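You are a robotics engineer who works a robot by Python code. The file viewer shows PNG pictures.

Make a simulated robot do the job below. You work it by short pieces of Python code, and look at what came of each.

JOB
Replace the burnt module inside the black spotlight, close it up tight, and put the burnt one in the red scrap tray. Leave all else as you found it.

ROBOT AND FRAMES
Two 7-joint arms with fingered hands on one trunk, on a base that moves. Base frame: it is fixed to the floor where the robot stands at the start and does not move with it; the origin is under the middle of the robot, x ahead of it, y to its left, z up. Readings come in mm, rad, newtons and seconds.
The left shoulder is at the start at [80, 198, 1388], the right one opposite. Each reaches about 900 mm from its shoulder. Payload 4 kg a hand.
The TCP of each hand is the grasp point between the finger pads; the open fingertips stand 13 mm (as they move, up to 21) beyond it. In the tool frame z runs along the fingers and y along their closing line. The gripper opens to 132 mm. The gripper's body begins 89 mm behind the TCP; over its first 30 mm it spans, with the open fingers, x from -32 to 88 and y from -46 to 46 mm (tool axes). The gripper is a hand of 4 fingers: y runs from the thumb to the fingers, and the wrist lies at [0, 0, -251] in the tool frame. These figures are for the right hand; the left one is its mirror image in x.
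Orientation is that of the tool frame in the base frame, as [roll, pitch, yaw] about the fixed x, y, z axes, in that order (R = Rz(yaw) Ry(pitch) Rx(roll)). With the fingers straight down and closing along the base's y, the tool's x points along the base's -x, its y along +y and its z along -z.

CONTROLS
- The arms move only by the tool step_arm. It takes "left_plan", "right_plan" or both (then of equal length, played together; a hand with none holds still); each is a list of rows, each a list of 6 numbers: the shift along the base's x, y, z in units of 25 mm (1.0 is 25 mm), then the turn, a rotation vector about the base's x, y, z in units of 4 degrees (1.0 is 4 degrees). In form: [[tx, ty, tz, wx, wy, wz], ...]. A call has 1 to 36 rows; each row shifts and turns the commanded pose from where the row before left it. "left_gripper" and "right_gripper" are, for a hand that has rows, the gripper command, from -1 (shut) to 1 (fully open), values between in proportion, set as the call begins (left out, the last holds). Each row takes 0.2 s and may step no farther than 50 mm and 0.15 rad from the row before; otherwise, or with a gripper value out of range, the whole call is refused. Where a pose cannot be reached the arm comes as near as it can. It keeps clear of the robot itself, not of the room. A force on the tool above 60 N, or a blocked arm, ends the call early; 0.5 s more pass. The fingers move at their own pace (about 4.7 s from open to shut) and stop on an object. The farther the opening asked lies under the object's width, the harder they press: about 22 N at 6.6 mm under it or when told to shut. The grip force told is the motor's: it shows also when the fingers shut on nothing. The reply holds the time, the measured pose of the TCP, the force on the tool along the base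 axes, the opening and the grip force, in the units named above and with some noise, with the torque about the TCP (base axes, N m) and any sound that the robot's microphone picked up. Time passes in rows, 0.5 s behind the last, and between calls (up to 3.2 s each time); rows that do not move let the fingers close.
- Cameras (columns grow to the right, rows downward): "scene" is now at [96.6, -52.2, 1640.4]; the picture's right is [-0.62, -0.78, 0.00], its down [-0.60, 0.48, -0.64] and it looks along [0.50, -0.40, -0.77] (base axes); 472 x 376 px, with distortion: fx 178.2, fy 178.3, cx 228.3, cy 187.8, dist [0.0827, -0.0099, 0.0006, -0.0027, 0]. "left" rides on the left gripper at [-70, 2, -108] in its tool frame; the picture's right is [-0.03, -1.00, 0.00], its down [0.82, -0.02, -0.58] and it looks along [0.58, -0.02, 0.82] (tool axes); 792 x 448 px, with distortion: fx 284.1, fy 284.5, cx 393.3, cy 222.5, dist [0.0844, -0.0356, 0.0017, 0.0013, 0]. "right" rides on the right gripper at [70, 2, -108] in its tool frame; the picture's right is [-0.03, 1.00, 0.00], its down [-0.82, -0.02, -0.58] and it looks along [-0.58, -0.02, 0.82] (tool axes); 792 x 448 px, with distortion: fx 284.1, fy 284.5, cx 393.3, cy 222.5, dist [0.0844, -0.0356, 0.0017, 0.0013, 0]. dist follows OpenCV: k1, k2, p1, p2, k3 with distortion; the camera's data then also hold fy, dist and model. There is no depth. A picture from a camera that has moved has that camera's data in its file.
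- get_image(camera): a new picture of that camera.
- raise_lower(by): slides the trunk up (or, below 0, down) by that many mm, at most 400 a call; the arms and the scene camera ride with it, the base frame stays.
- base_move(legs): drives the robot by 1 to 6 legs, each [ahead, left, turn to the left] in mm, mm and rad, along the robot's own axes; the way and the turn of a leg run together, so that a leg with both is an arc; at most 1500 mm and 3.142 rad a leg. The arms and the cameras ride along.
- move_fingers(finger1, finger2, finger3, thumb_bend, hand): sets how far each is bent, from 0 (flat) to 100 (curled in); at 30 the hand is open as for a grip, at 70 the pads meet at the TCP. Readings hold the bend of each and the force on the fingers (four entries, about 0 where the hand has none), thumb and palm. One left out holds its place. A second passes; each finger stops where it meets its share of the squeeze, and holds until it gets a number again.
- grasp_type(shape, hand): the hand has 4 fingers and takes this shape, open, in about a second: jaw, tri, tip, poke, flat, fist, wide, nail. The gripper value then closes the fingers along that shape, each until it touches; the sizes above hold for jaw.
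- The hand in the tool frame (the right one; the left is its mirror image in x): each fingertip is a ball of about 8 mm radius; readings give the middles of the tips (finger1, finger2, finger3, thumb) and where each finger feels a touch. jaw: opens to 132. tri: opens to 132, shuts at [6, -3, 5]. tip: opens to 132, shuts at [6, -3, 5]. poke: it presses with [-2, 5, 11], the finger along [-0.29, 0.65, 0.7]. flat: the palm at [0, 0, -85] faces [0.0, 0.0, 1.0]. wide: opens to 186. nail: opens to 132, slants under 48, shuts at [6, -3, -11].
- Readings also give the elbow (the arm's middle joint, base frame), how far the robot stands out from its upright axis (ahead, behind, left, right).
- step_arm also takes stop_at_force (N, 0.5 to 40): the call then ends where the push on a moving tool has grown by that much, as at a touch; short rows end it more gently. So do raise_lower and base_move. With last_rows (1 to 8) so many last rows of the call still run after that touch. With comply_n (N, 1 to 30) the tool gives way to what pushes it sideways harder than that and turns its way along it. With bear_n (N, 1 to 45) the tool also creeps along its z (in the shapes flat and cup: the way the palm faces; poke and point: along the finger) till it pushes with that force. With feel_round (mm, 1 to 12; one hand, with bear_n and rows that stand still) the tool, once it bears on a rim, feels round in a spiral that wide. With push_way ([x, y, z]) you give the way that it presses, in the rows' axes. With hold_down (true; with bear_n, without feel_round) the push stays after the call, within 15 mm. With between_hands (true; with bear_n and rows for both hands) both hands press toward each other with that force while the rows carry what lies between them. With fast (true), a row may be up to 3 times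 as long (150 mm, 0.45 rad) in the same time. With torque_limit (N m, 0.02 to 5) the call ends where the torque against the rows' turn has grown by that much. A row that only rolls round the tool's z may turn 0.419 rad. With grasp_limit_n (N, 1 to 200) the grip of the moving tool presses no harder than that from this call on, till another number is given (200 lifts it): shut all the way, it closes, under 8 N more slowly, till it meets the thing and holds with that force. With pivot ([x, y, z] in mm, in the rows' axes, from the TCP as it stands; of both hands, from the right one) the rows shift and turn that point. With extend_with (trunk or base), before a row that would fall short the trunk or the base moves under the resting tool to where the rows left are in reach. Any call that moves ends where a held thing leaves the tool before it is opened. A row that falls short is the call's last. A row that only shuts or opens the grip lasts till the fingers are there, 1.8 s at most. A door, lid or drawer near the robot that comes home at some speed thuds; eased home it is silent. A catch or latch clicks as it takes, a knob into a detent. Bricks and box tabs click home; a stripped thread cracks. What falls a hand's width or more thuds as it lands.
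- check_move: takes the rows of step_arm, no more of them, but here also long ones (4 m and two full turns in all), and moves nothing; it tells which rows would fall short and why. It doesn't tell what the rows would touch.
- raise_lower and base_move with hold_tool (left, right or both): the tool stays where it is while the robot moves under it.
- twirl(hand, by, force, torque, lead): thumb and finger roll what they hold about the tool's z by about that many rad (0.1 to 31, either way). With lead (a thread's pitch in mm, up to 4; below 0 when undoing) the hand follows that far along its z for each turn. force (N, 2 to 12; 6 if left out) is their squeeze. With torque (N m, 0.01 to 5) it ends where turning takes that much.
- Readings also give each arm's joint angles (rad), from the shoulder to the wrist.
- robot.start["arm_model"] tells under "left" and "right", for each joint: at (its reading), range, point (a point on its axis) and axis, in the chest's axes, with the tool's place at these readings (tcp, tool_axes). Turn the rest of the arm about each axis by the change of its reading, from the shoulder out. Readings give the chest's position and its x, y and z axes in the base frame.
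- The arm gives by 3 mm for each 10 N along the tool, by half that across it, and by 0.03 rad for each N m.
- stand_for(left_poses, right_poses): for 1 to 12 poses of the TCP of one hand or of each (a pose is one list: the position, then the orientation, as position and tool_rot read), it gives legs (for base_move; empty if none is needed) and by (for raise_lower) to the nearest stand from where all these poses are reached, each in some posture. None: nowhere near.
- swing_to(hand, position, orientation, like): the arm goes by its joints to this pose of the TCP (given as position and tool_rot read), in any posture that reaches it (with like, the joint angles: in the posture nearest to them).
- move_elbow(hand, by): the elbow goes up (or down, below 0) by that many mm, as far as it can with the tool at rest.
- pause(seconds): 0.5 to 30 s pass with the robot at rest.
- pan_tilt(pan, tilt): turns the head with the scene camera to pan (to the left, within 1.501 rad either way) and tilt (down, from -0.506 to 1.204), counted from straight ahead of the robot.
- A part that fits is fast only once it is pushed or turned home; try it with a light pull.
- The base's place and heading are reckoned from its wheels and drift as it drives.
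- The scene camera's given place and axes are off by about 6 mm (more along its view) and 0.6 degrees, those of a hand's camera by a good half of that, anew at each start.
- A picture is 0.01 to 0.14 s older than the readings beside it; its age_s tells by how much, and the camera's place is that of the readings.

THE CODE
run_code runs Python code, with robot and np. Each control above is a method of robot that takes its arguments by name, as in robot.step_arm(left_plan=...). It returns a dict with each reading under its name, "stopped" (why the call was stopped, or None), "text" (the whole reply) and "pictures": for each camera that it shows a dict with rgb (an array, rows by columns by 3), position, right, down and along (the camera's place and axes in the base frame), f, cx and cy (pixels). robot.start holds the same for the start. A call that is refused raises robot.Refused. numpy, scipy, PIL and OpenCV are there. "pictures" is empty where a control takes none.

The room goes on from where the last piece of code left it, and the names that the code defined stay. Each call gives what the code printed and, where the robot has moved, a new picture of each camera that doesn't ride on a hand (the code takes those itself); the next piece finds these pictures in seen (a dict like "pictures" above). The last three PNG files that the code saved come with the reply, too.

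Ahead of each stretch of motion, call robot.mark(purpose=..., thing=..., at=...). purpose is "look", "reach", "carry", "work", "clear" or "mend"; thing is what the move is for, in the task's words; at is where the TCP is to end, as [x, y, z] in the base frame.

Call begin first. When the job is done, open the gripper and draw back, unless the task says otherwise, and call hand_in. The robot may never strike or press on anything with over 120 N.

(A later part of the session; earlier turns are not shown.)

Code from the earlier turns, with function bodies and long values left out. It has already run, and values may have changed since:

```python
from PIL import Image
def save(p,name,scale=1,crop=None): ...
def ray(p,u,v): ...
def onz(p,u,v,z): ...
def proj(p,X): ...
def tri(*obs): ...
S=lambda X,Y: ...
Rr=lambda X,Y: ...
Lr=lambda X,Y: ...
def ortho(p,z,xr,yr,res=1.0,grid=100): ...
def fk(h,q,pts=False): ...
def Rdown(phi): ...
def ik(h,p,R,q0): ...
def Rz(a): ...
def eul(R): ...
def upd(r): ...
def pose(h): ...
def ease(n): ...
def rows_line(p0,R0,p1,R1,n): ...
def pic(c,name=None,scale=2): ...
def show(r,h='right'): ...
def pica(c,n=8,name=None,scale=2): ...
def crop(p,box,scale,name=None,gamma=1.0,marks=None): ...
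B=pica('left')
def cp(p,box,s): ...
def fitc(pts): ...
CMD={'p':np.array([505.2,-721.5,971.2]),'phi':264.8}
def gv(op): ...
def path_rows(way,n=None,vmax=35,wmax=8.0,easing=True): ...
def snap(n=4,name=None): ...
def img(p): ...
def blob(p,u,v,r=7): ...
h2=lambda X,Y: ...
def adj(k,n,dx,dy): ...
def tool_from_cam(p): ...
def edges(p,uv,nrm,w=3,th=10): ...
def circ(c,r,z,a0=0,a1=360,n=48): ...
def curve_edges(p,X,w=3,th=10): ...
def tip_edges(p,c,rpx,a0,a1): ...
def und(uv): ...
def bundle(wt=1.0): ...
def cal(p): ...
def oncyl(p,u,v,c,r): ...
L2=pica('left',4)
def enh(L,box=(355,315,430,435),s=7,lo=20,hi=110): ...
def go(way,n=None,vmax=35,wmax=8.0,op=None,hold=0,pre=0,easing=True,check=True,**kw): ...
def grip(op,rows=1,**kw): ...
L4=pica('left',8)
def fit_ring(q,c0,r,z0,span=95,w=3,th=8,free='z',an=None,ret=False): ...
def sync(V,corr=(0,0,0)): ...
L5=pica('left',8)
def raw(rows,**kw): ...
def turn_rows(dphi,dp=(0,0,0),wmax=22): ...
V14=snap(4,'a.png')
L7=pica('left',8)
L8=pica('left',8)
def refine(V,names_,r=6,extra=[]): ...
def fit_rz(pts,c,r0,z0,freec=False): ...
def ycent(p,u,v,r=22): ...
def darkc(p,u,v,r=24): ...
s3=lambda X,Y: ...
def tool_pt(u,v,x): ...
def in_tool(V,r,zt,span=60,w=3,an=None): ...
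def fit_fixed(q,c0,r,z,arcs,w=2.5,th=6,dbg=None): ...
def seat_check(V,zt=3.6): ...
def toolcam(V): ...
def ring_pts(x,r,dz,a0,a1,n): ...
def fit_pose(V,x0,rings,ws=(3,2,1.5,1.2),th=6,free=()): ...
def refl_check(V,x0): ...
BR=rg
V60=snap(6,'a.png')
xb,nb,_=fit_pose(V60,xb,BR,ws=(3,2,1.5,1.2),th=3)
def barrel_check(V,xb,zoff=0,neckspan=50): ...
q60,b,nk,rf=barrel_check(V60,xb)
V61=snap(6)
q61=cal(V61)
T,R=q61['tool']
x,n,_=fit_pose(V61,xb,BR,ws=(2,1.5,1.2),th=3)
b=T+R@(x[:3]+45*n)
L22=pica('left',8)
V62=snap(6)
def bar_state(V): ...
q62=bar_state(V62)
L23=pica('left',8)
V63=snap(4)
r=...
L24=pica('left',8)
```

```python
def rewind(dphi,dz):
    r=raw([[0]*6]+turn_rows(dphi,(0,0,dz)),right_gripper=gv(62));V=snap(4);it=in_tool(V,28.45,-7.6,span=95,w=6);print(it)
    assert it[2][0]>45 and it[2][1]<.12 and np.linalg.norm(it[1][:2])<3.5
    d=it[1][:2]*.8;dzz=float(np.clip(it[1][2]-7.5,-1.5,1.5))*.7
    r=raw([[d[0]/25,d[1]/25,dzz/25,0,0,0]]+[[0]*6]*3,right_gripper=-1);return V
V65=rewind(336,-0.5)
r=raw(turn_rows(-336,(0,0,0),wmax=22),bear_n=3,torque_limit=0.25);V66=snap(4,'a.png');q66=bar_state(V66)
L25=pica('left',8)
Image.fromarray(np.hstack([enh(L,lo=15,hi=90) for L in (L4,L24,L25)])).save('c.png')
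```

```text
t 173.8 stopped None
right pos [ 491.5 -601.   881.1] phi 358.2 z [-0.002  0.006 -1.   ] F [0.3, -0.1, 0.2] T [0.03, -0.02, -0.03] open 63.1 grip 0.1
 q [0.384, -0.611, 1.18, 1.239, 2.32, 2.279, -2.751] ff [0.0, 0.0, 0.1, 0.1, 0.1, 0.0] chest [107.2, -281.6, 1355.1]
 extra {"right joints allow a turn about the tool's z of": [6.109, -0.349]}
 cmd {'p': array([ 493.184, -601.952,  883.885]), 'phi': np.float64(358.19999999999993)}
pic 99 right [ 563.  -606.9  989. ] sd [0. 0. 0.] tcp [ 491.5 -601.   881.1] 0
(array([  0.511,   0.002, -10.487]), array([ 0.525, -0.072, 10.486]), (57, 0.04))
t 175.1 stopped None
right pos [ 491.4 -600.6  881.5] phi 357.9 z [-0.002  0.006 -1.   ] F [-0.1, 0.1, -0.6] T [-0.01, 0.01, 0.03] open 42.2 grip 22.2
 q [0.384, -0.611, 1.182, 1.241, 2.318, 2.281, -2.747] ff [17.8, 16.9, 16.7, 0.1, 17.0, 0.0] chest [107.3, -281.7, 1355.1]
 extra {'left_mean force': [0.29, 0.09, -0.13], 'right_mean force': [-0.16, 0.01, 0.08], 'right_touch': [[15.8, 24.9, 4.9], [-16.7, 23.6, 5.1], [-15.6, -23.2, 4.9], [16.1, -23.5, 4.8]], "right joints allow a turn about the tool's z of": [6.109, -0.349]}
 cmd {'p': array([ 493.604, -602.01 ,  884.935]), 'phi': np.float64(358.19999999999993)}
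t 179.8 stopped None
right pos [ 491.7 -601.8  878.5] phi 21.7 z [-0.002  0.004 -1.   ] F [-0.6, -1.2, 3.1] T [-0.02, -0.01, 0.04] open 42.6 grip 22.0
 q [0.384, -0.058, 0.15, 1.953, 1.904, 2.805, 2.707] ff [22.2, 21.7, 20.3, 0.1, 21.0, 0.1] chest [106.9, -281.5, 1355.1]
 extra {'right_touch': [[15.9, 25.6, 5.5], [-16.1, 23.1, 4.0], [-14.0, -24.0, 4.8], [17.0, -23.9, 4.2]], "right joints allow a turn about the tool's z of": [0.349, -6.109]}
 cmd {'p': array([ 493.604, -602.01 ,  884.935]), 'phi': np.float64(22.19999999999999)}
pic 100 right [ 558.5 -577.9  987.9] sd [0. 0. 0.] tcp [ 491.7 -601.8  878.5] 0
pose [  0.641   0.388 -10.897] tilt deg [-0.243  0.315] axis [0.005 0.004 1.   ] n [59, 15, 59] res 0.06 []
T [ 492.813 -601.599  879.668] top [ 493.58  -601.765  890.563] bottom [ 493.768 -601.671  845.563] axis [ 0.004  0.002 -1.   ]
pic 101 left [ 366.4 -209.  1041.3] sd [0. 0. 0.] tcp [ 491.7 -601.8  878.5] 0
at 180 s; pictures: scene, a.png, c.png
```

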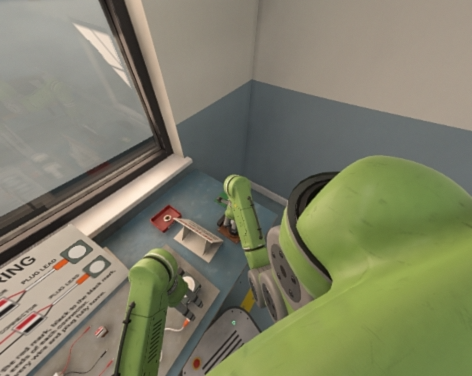

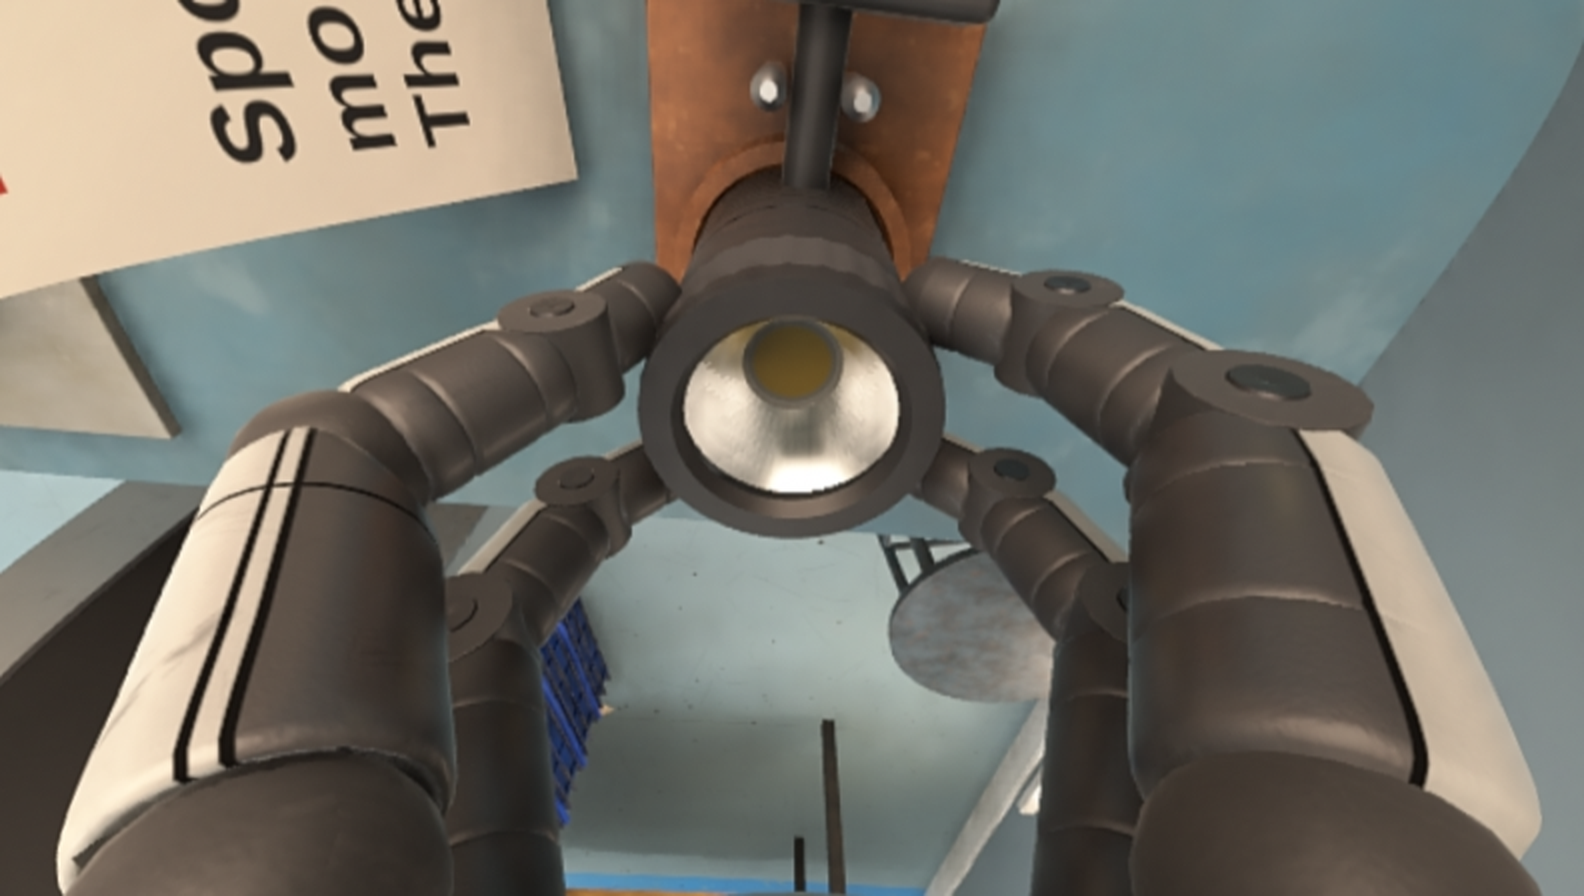

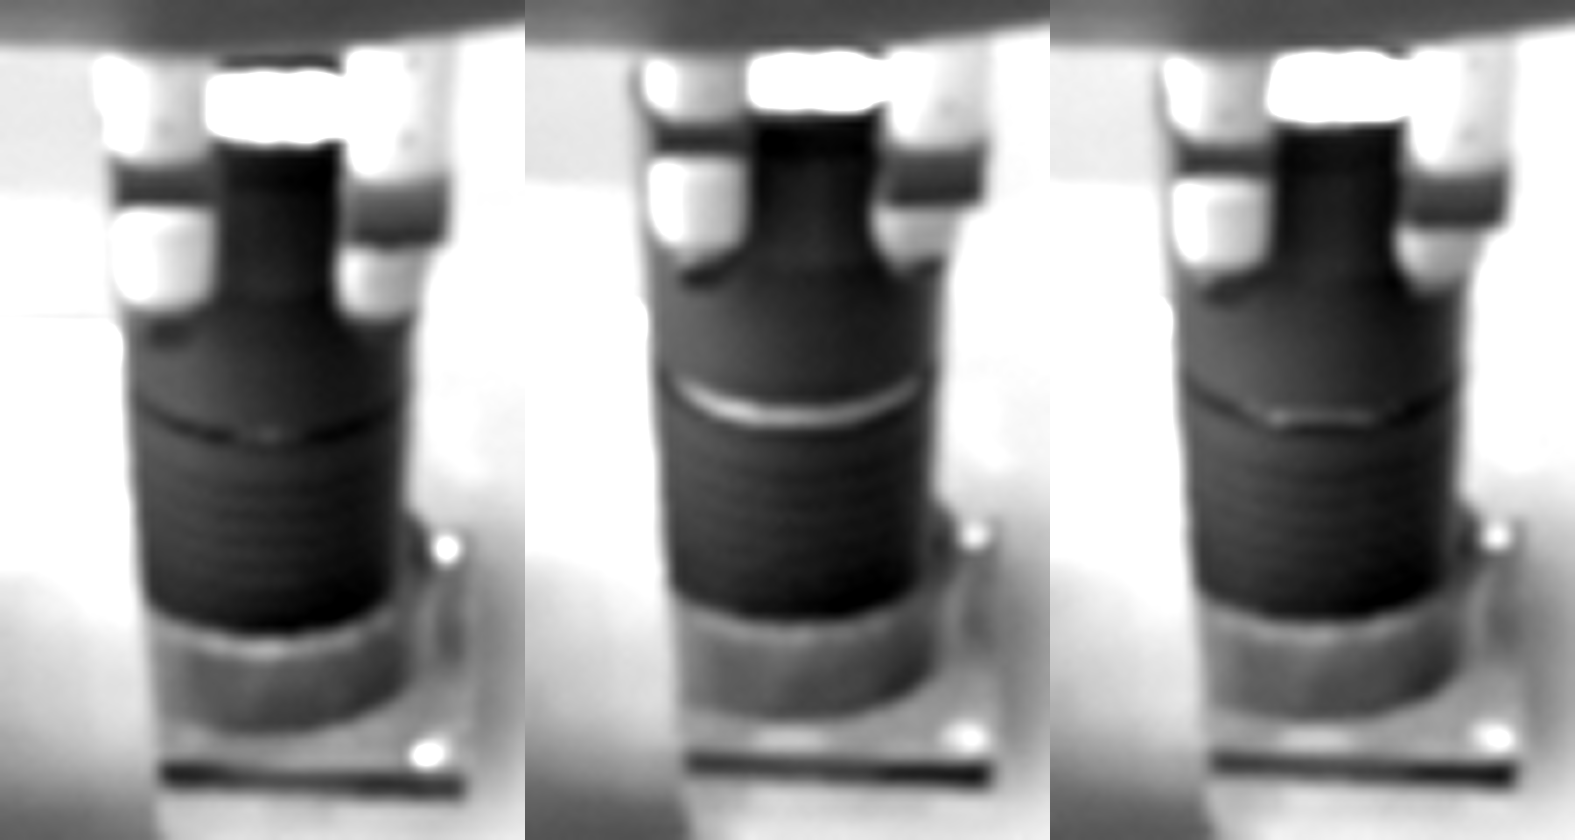

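```python
V67=rewind(336,3.0)
steps=[10,16,20,22,22,22,22,22,22,22,20,18,16,14,12,10,10,8,8,8,6,6];print(sum(steps))
r=raw([[0,0,0,0,0,-s/4] for s in steps],bear_n=3,torque_limit=0.25);V68=snap(4,'a.png');q68=bar_state(V68)
L26=pica('left',8)
Image.fromarray(np.hstack([enh(L,lo=15,hi=70) for L in (B,L2,L26)])).save('c.png')
```

```text
t 185.5 stopped None
right pos [ 491.4 -602.2  882. ] phi 358.5 z [ 0.     0.004 -1.   ] F [0.2, -0.3, 0.0] T [0.02, -0.01, 0.0] open 62.6 grip 0.1
 q [0.382, -0.607, 1.169, 1.253, 2.313, 2.286, -2.758] ff [0.1, 0.0, 0.0, 0.1, 0.0, 0.0] chest [107.2, -281.6, 1355.1]
 extra {"right joints allow a turn about the tool's z of": [6.109, -0.349]}
 cmd {'p': array([ 493.604, -602.01 ,  887.935]), 'phi': np.float64(358.19999999999993)}
pic 102 right [ 562.8 -606.5  990. ] sd [0. 0. 0.] tcp [ 491.4 -602.2  882. ] 0
(array([ 0.584,  0.144, -8.475]), array([ 0.599, -0.197,  8.473]), (58, 0.06))
t 187.4 stopped None
right pos [ 492.9 -600.7  881.7] phi 358.4 z [ 0.     0.006 -1.   ] F [-0.4, 0.4, 0.5] T [-0.01, 0.0, 0.06] open 42.9 grip 22.1
 q [0.382, -0.604, 1.171, 1.25, 2.309, 2.29, -2.758] ff [20.2, 19.3, 19.6, 0.0, 19.0, 0.0] chest [107.3, -281.7, 1355.1]
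 extra {'left_mean force': [-0.14, 0.19, -0.01], 'right_mean force': [-0.42, 0.09, -0.28], 'right_touch': [[15.7, 24.0, 3.6], [-16.1, 24.3, 4.1], [-15.6, -24.0, 3.7], [17.2, -24.1, 4.7]], "right joints allow a turn about the tool's z of": [6.109, -0.349]}
 cmd {'p': array([ 494.083, -602.168,  888.616]), 'phi': np.float64(358.19999999999993)}
336
t 192.3 stopped None
right pos [ 493.2 -601.5  881.4] phi 22.1 z [-0.002  0.005 -1.   ] F [0.6, 0.1, 3.9] T [-0.02, -0.02, 0.03] open 42.9 grip 22.0
 q [0.384, -0.047, 0.138, 1.96, 1.883, 2.827, 2.683] ff [20.6, 21.9, 20.8, 0.0, 22.5, 0.0] chest [107.2, -281.4, 1355.1]
 extra {'right_touch': [[16.2, 23.9, 4.4], [-16.5, 23.8, 3.9], [-16.1, -23.7, 4.6], [16.9, -23.3, 4.0]], "right joints allow a turn about the tool's z of": [0.349, -6.109]}
 cmd {'p': array([ 494.083, -602.168,  888.616]), 'phi': np.float64(22.199999999999932)}
pic 103 right [ 558.6 -577.6  990.6] sd [0. 0. 0.] tcp [ 493.2 -601.5  881.4] 0
pose [-0.256  0.171 -8.119] tilt deg [-0.345  0.286] axis [0.005 0.006 1.   ] n [63, 6, 59] res 0.063 []
T [ 492.762 -601.372  882.476] top [ 492.628 -601.674  890.594] bottom [ 492.72  -601.575  845.594] axis [ 0.002  0.002 -1.   ]
pic 104 left [ 365.3 -210.  1040.1] sd [0. 0. 0.] tcp [ 493.2 -601.5  881.4] 0
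at 192 s; pictures: scene, a.png, c.png
```

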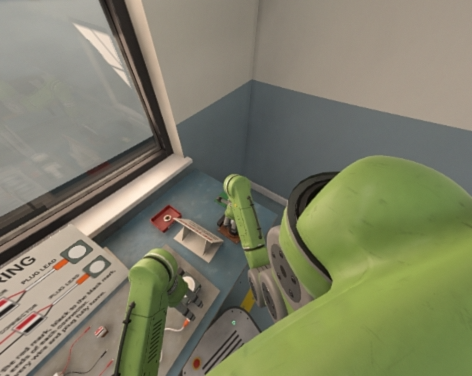

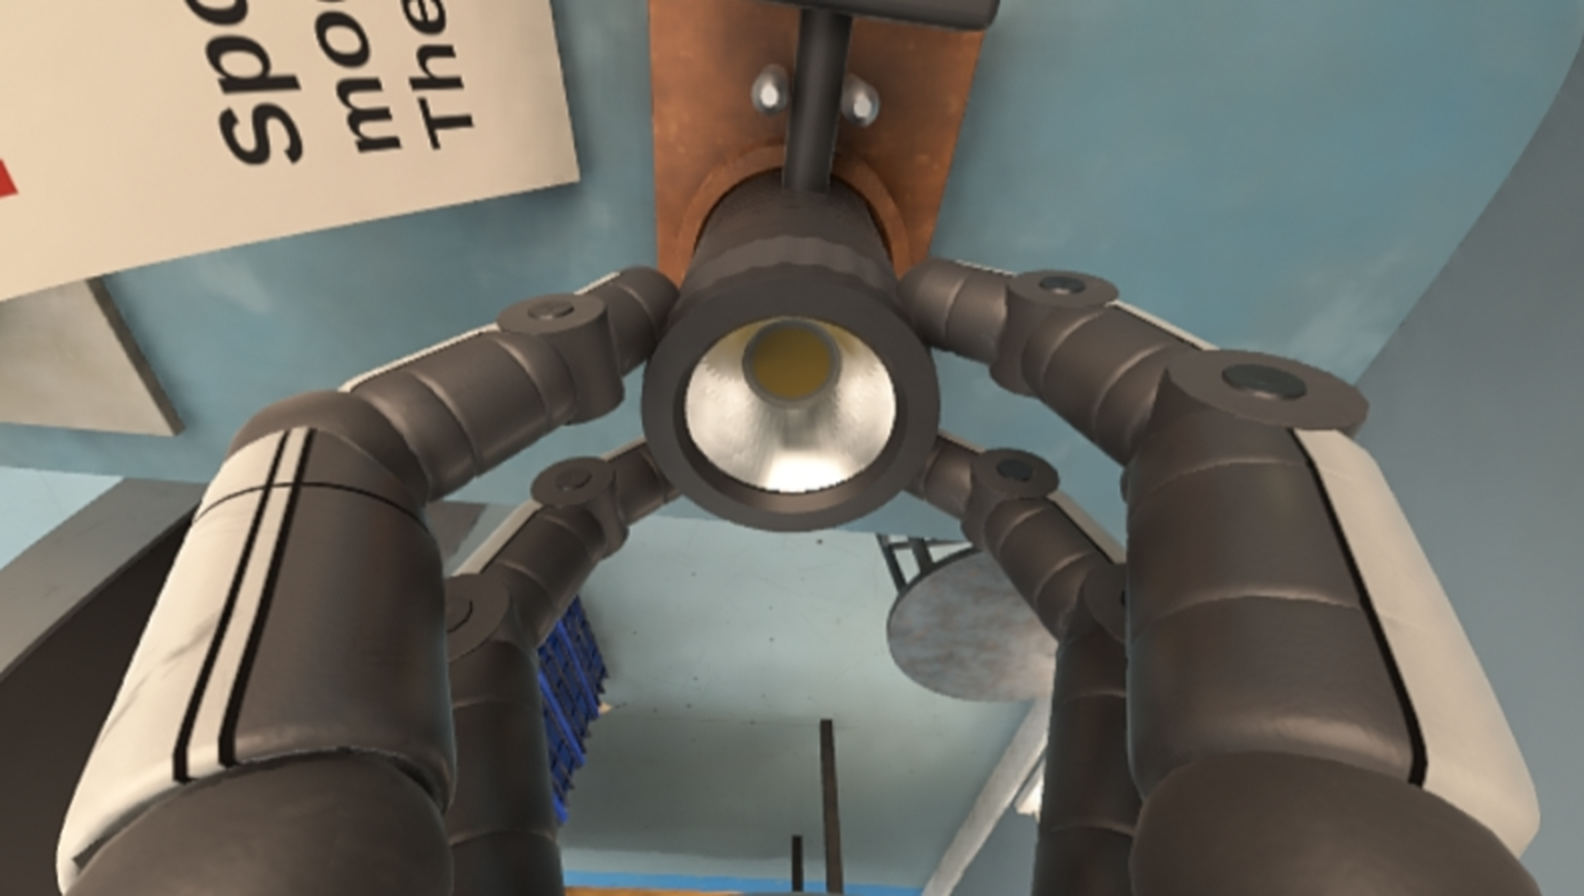

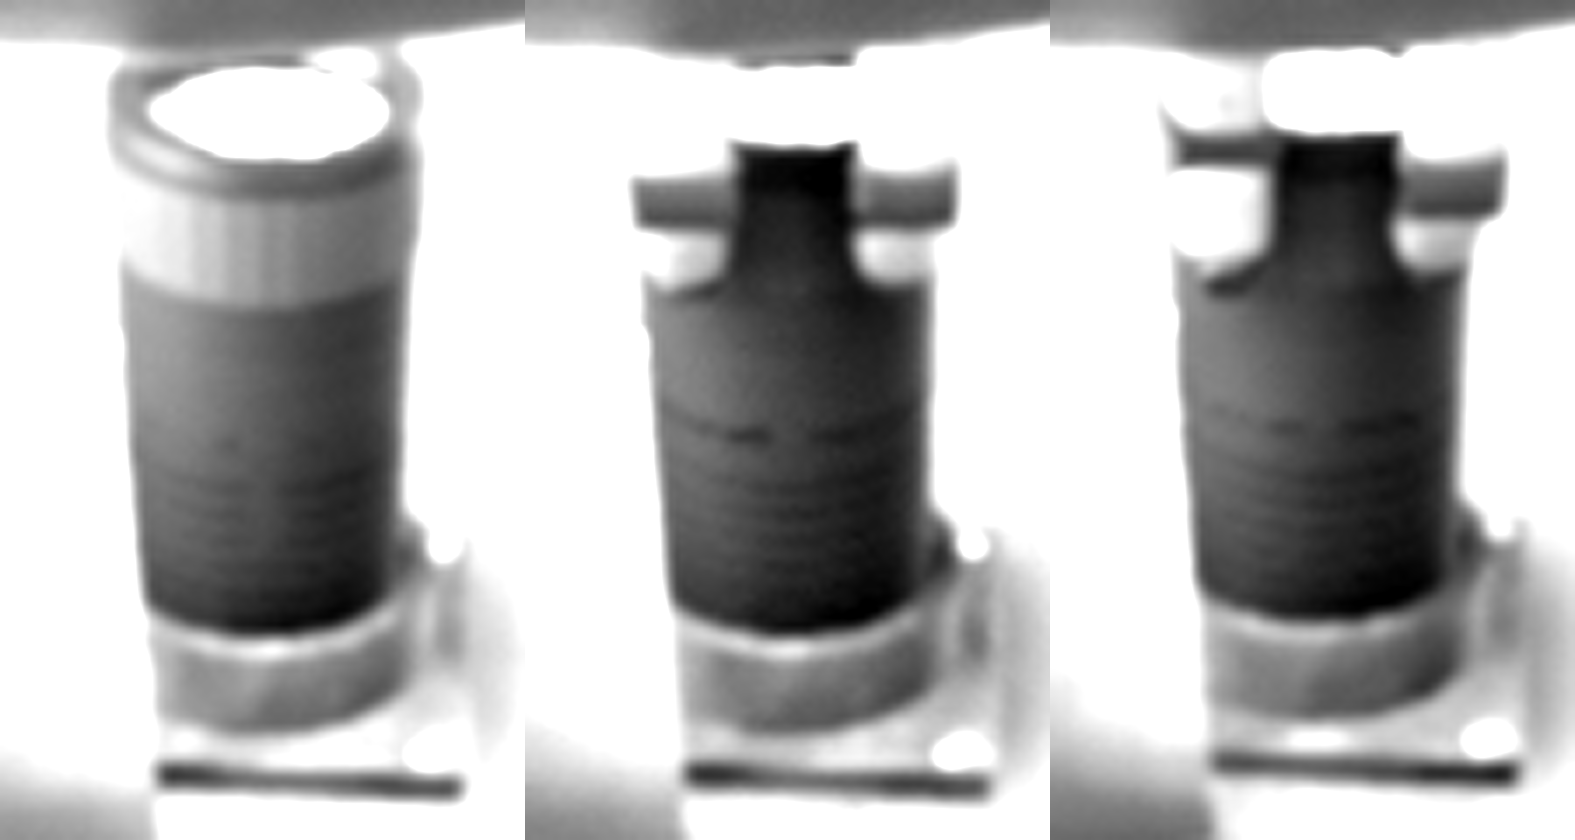

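```python
V69=rewind(200,1.2)
steps=[6,8,8,8,8,6,6]+[5]*29;print(sum(steps))
r=raw([[0,0,0,0,0,-s/4] for s in steps],bear_n=4,torque_limit=0.35);print(r['text'][-400:]);V70=snap(4,'a.png');q70=bar_state(V70)
L27=pica('left',8)
Image.fromarray(np.hstack([enh(L,lo=15,hi=70) for L in (B,L26,L27)])).save('c.png')
```

```text
t 196.2 stopped None
right pos [ 493.4 -600.9  879.7] phi 222.6 z [-0.007  0.001 -1.   ] F [-0.4, 0.5, 0.1] T [0.03, 0.01, 0.03] open 62.6 grip 0.1
 q [0.379, -0.382, 0.763, 1.555, 2.138, 2.52, -0.553] ff [0.0, 0.1, 0.1, 0.0, 0.0, 0.0] chest [107.2, -281.6, 1355.1]
 extra {"right joints allow a turn about the tool's z of": [3.84, -2.618]}
 cmd {'p': array([ 494.083, -602.168,  889.816]), 'phi': np.float64(222.19999999999993)}
pic 105 right [ 440.8 -647.9  989.1] sd [0. 0. 0.] tcp [ 493.4 -600.9  879.7] 0
(array([-0.226,  0.52 , -8.886]), array([-0.143,  0.529,  8.887]), (41, 0.05))
Traceback (most recent call last):
  File "code78", line 2, in <module>
    V69=rewind(200,1.2)
  File "code76", line 4, in rewind
    assert it[2][0]>45 and it[2][1]<.12 and np.linalg.norm(it[1][:2])<3.5
           ^^^^^^^^^^^^^^^^^^^^^^^^^^^^^^^^^^^^^^^^^^^^^^^^^^^^^^^^^^^^^^
AssertionError
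at 196 s; pictures: scene
```

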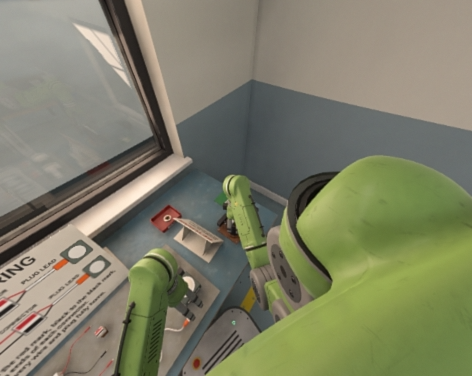

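```python
r=raw([[0,.3/25,.5/25,0,0,0]]+[[0]*6]*4,right_gripper=-1);V69=snap(4)
steps=[6,8,8,8,8,6,6]+[5]*29;print(sum(steps))
r=raw([[0,0,0,0,0,-s/4] for s in steps],bear_n=4,torque_limit=0.35);print(r['text'][-400:]);V70=snap(4,'a.png');q70=bar_state(V70)
L27=pica('left',8)
Image.fromarray(np.hstack([enh(L,lo=15,hi=70) for L in (B,L26,L27)])).save('c.png')
```

```text
t 198.4 stopped None
right pos [ 493.3 -600.4  879.8] phi 222.3 z [-0.006 -0.003 -1.   ] F [-0.1, -0.2, -0.4] T [0.0, -0.01, 0.01] open 41.9 grip 22.4
 q [0.377, -0.384, 0.763, 1.559, 2.136, 2.522, -0.548] ff [20.4, 19.0, 19.4, 0.0, 18.0, 0.0] chest [107.5, -281.8, 1355.1]
 extra {'left_mean force': [0.06, -0.09, -0.2], 'right_mean force': [-0.07, 0.06, 0.39], 'right_touch': [[15.7, 24.3, 3.6], [-16.3, 24.6, 3.5], [-15.9, -24.3, 5.0], [17.2, -22.7, 4.6]], "right joints allow a turn about the tool's z of": [3.84, -2.618]}
 cmd {'p': array([ 494.083, -601.868,  890.316]), 'phi': np.float64(222.19999999999993)}
pic 106 right [ 441.  -647.6  988.8] sd [0. 0. 0.] tcp [ 493.3 -600.4  879.8] 0
195
t 202.2 stopped stopped in row 13 (right hand): the torque grew by the amount asked; the commanded pose is now the measured one
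right pos [ 493.2 -600.8  879.8] phi 147.0 z [ 0.001 -0.002 -1.   ] F [-0.5, -0.5, 2.5] T [0.01, -0.02, 0.18] open 42.8 grip 22.0
 q [0.377, -0.257, 0.518, 1.728, 2.049, 2.632, 0.679] ff [22.9, 20.4, 23.3, 0.0, 22.2, 0.0] chest [106.9, -281.6, 1355.1]
 extra {'right_touch': [[15.9, 24.3, 4.0], [-16.4, 23.7, 3.7], [-15.6, -24.5, 4.7], [16.0, -24.1, 4.0]], "right joints allow a turn about the tool's z of": [2.443, -4.014], 'stopped in row 13 (right hand)': 'the torque grew by the amount asked; the commanded pose is now the measured one'}
 cmd {'p': array([ 494.083, -601.868,  890.316]), 'phi': np.float64(222.19999999999993)}
]
trunk travel left (down, up): [-765.0, 75.0]
robot x, y, heading: [104.1, -278.3, -0.001]
stands out: [446.0, 275.0, 348.0, 389.0]
chest position: [106.9, -281.6, 1355.1]
chest axes: [[1.0, 0.0002, -0.0007], [-0.0002, 1.0, 0.0005], [0.0007, -0.0005, 1.0]]
head pan, tilt: [-0.67, 0.874]
stopped in row 13 (right hand): the torque grew by the amount asked; the commanded pose is now the measured one
pic 107 right [ 435.4 -562.8  986.4] sd [0. 0. 0.] tcp [ 493.2 -600.8  879.8] 0
pose [-0.319 -0.024 -9.148] tilt deg [0.002 0.382] axis [ 0.007 -0.     1.   ] n [76, 6, 61] res 0.051 []
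T [ 493.053 -602.756  878.371] top [ 493.285 -602.92   887.52 ] bottom [ 493.143 -602.905  842.521] axis [-0.003  0.    -1.   ]
pic 108 left [ 365.1 -210.2 1040.2] sd [0. 0. 0.] tcp [ 493.2 -600.8  879.8] 0
at 202 s; pictures: scene, a.png, c.png
```

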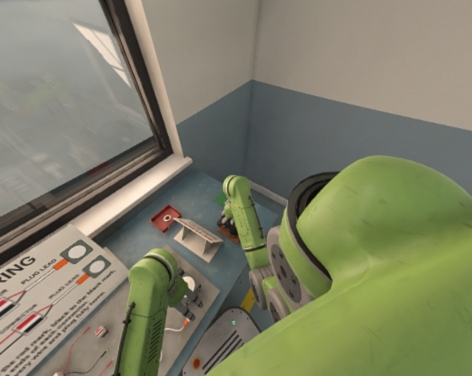

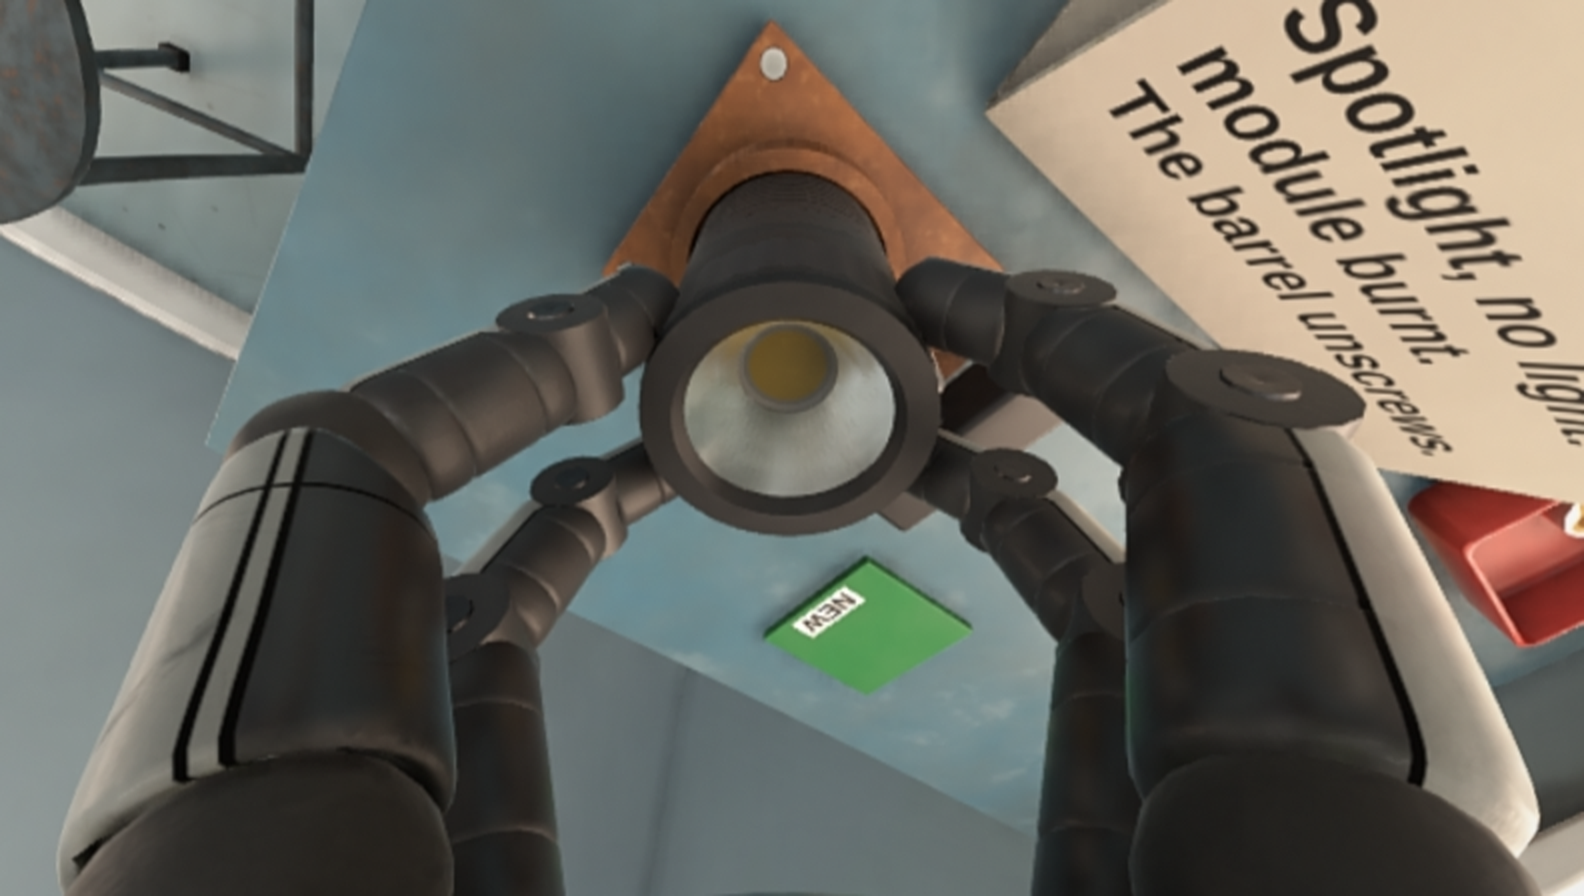

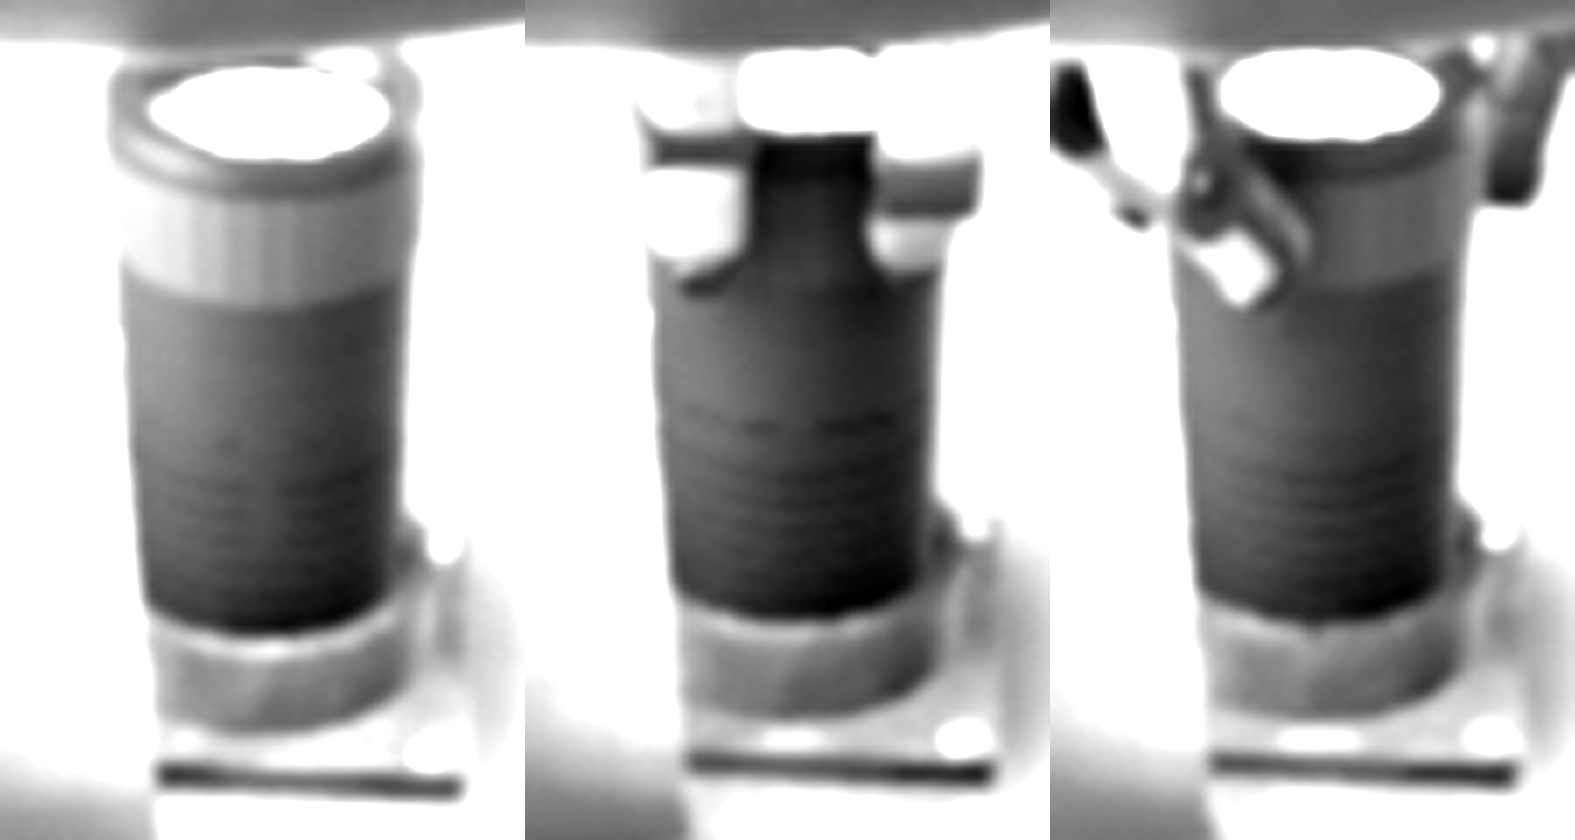

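```python
r=raw([[0,0,0,0,0,-1.2/4]]*15,bear_n=4,torque_limit=0.45);print(r['text'][-200:]);V71=snap(4,'a.png');q71=bar_state(V71)
L28=pica('left',8)
Image.fromarray(np.hstack([enh(L,lo=15,hi=70) for L in (B,L27,L28)])).save('c.png')
```

```text
t 203.3 stopped stopped in row 4 (right hand): the torque grew by the amount asked; the commanded pose is now the measured one
right pos [ 493.3 -600.7  879.8] phi 145.9 z [-0.002 -0.001 -1.   ] F [-0.9, -0.5, 1.3] T [0.02, 0.04, 0.33] open 43.0 grip 22.1
 q [0.377, -0.255, 0.517, 1.728, 2.046, 2.637, 0.693] ff [24.7, 20.3, 24.4, 0.0, 21.3, 0.0] chest [107.1, -281.7, 1355.1]
 extra {'right_touch': [[15.7, 24.6, 4.1], [-16.3, 24.3, 4.3], [-16.1, -24.3, 5.3], [16.1, -24.7, 3.5]], "right joints allow a turn about the tool's z of": [2.443, -4.014], 'stopped in row 4 (right hand)': 'the torque grew by the amount asked; the commanded pose is now the measured one'}
 cmd {'p': array([ 494.083, -601.868,  890.316]), 'phi': np.float64(222.19999999999993)}
 -0.0009], [-0.0002, 1.0, 0.0006], [0.0009, -0.0006, 1.0]]
head pan, tilt: [-0.67, 0.874]
stopped in row 4 (right hand): the torque grew by the amount asked; the commanded pose is now the measured one
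pic 109 right [ 437.4 -560.2  987.5] sd [0. 0. 0.] tcp [ 493.3 -600.7  879.8] 0
pose [-0.128 -0.024 -9.302] tilt deg [0.007 0.328] axis [ 0.006 -0.     1.   ] n [76, 6, 61] res 0.047 []
T [ 494.311 -601.056  879.414] top [ 494.384 -601.125  888.717] bottom [ 494.259 -601.095  843.717] axis [-0.003  0.001 -1.   ]
pic 110 left [ 365.3 -210.3 1040.2] sd [0. 0. 0.] tcp [ 493.3 -600.7  879.8] 0
at 203 s; pictures: scene, a.png, c.png
```

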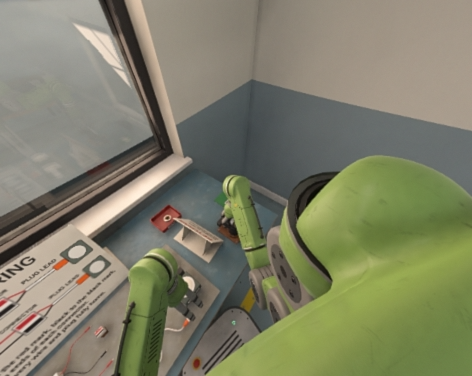

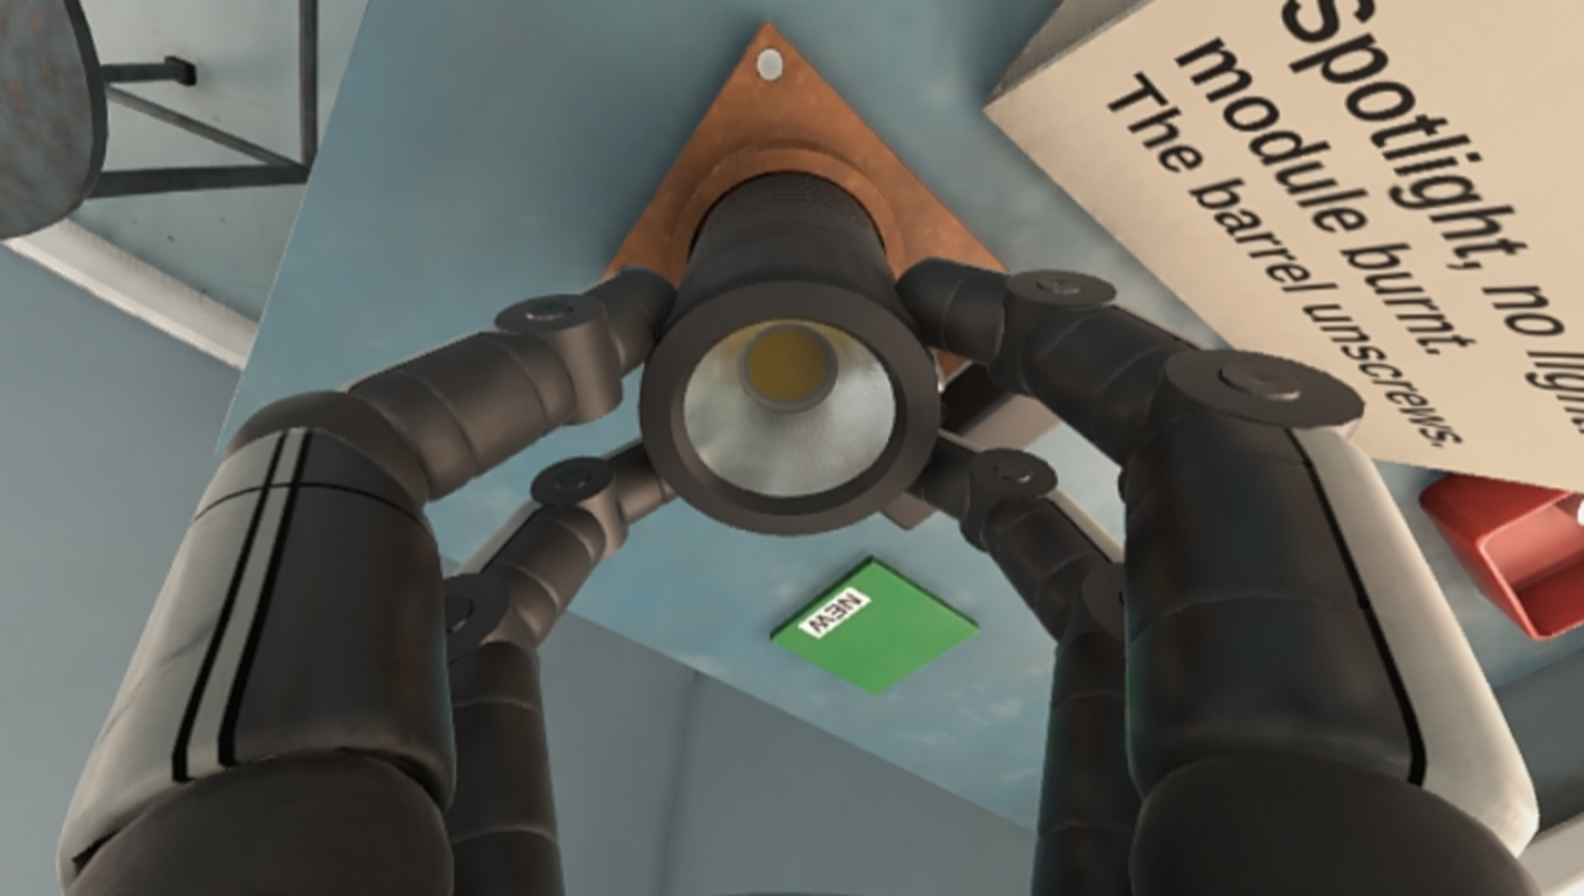

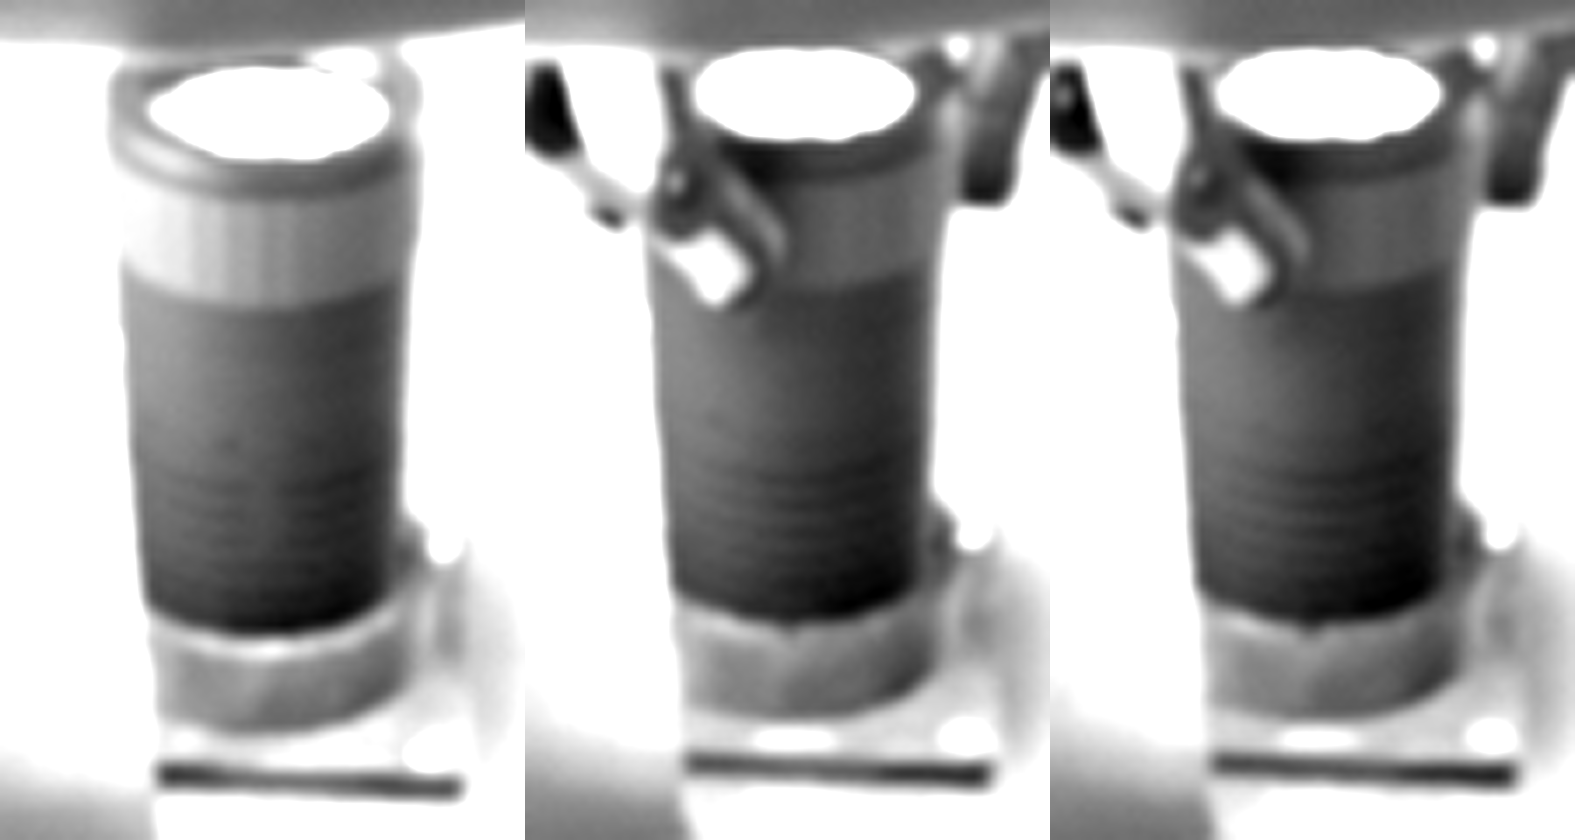

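```python
CMD['p']=np.array([493.6,-601.5,879.5]);CMD['phi']=146.
robot.mark(purpose='clear',thing='black spotlight',at=[440,-690,965])
r=grip(72)
r=go([(493.6,-601.5,918,147),(480,-625,950,165),(440,-690,965,215)],vmax=25,op=132);V72=snap(6,'a.png')
L29=pica('left',8);pic('scene','s.png',3)
Image.fromarray(np.hstack([crop(B,(340,310,450,440),7,None,0.6),crop(L29,(340,312,450,442),7,None,0.6)])).save('c.png')
```

```text
t 204.7 stopped None
right pos [ 493.5 -600.4  879.3] phi 145.1 z [-0.001 -0.002 -1.   ] F [0.5, -0.3, -0.8] T [0.0, 0.01, 0.02] open 71.7 grip 0.1
 q [0.375, -0.251, 0.511, 1.73, 2.046, 2.635, 0.707] ff [0.1, 0.1, 0.0, 0.0, 0.1, 0.0] chest [107.3, -281.7, 1355.1]
 extra {'left_mean force': [-0.01, 0.0, 0.03], 'right_mean force': [0.23, -0.27, 1.3], "right joints allow a turn about the tool's z of": [2.443, -4.014]}
rows 14
t 208.0 stopped None
right pos [ 440.7 -690.4  964.5] phi 214.2 z [-0.  0. -1.] F [0.4, 0.8, 0.4] T [0.0, 0.0, 0.0] open 132.1 grip 0.0
 q [0.693, -0.677, 1.433, 1.223, 2.068, 2.609, -0.791] ff [0.1, 0.0, 0.0, 0.0, 0.0, 0.0] chest [106.0, -282.5, 1357.7]
 extra {"right joints allow a turn about the tool's z of": [4.014, 0.0]}
 meas-cmd [ 0.7 -0.4 -0.5] -0.76
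pic 111 right [ 383.  -729.1 1074.2] sd [0. 0. 0.] tcp [ 440.7 -690.4  964.5] 0
pic 112 left [ 365.1 -210.4 1040.1] sd [0. 0. 0.] tcp [ 440.7 -690.4  964.5] 0
pic 113 scene [ 199.7 -332.3 1610.1]
at 208 s; pictures: scene, a.png, s.png, c.png
```

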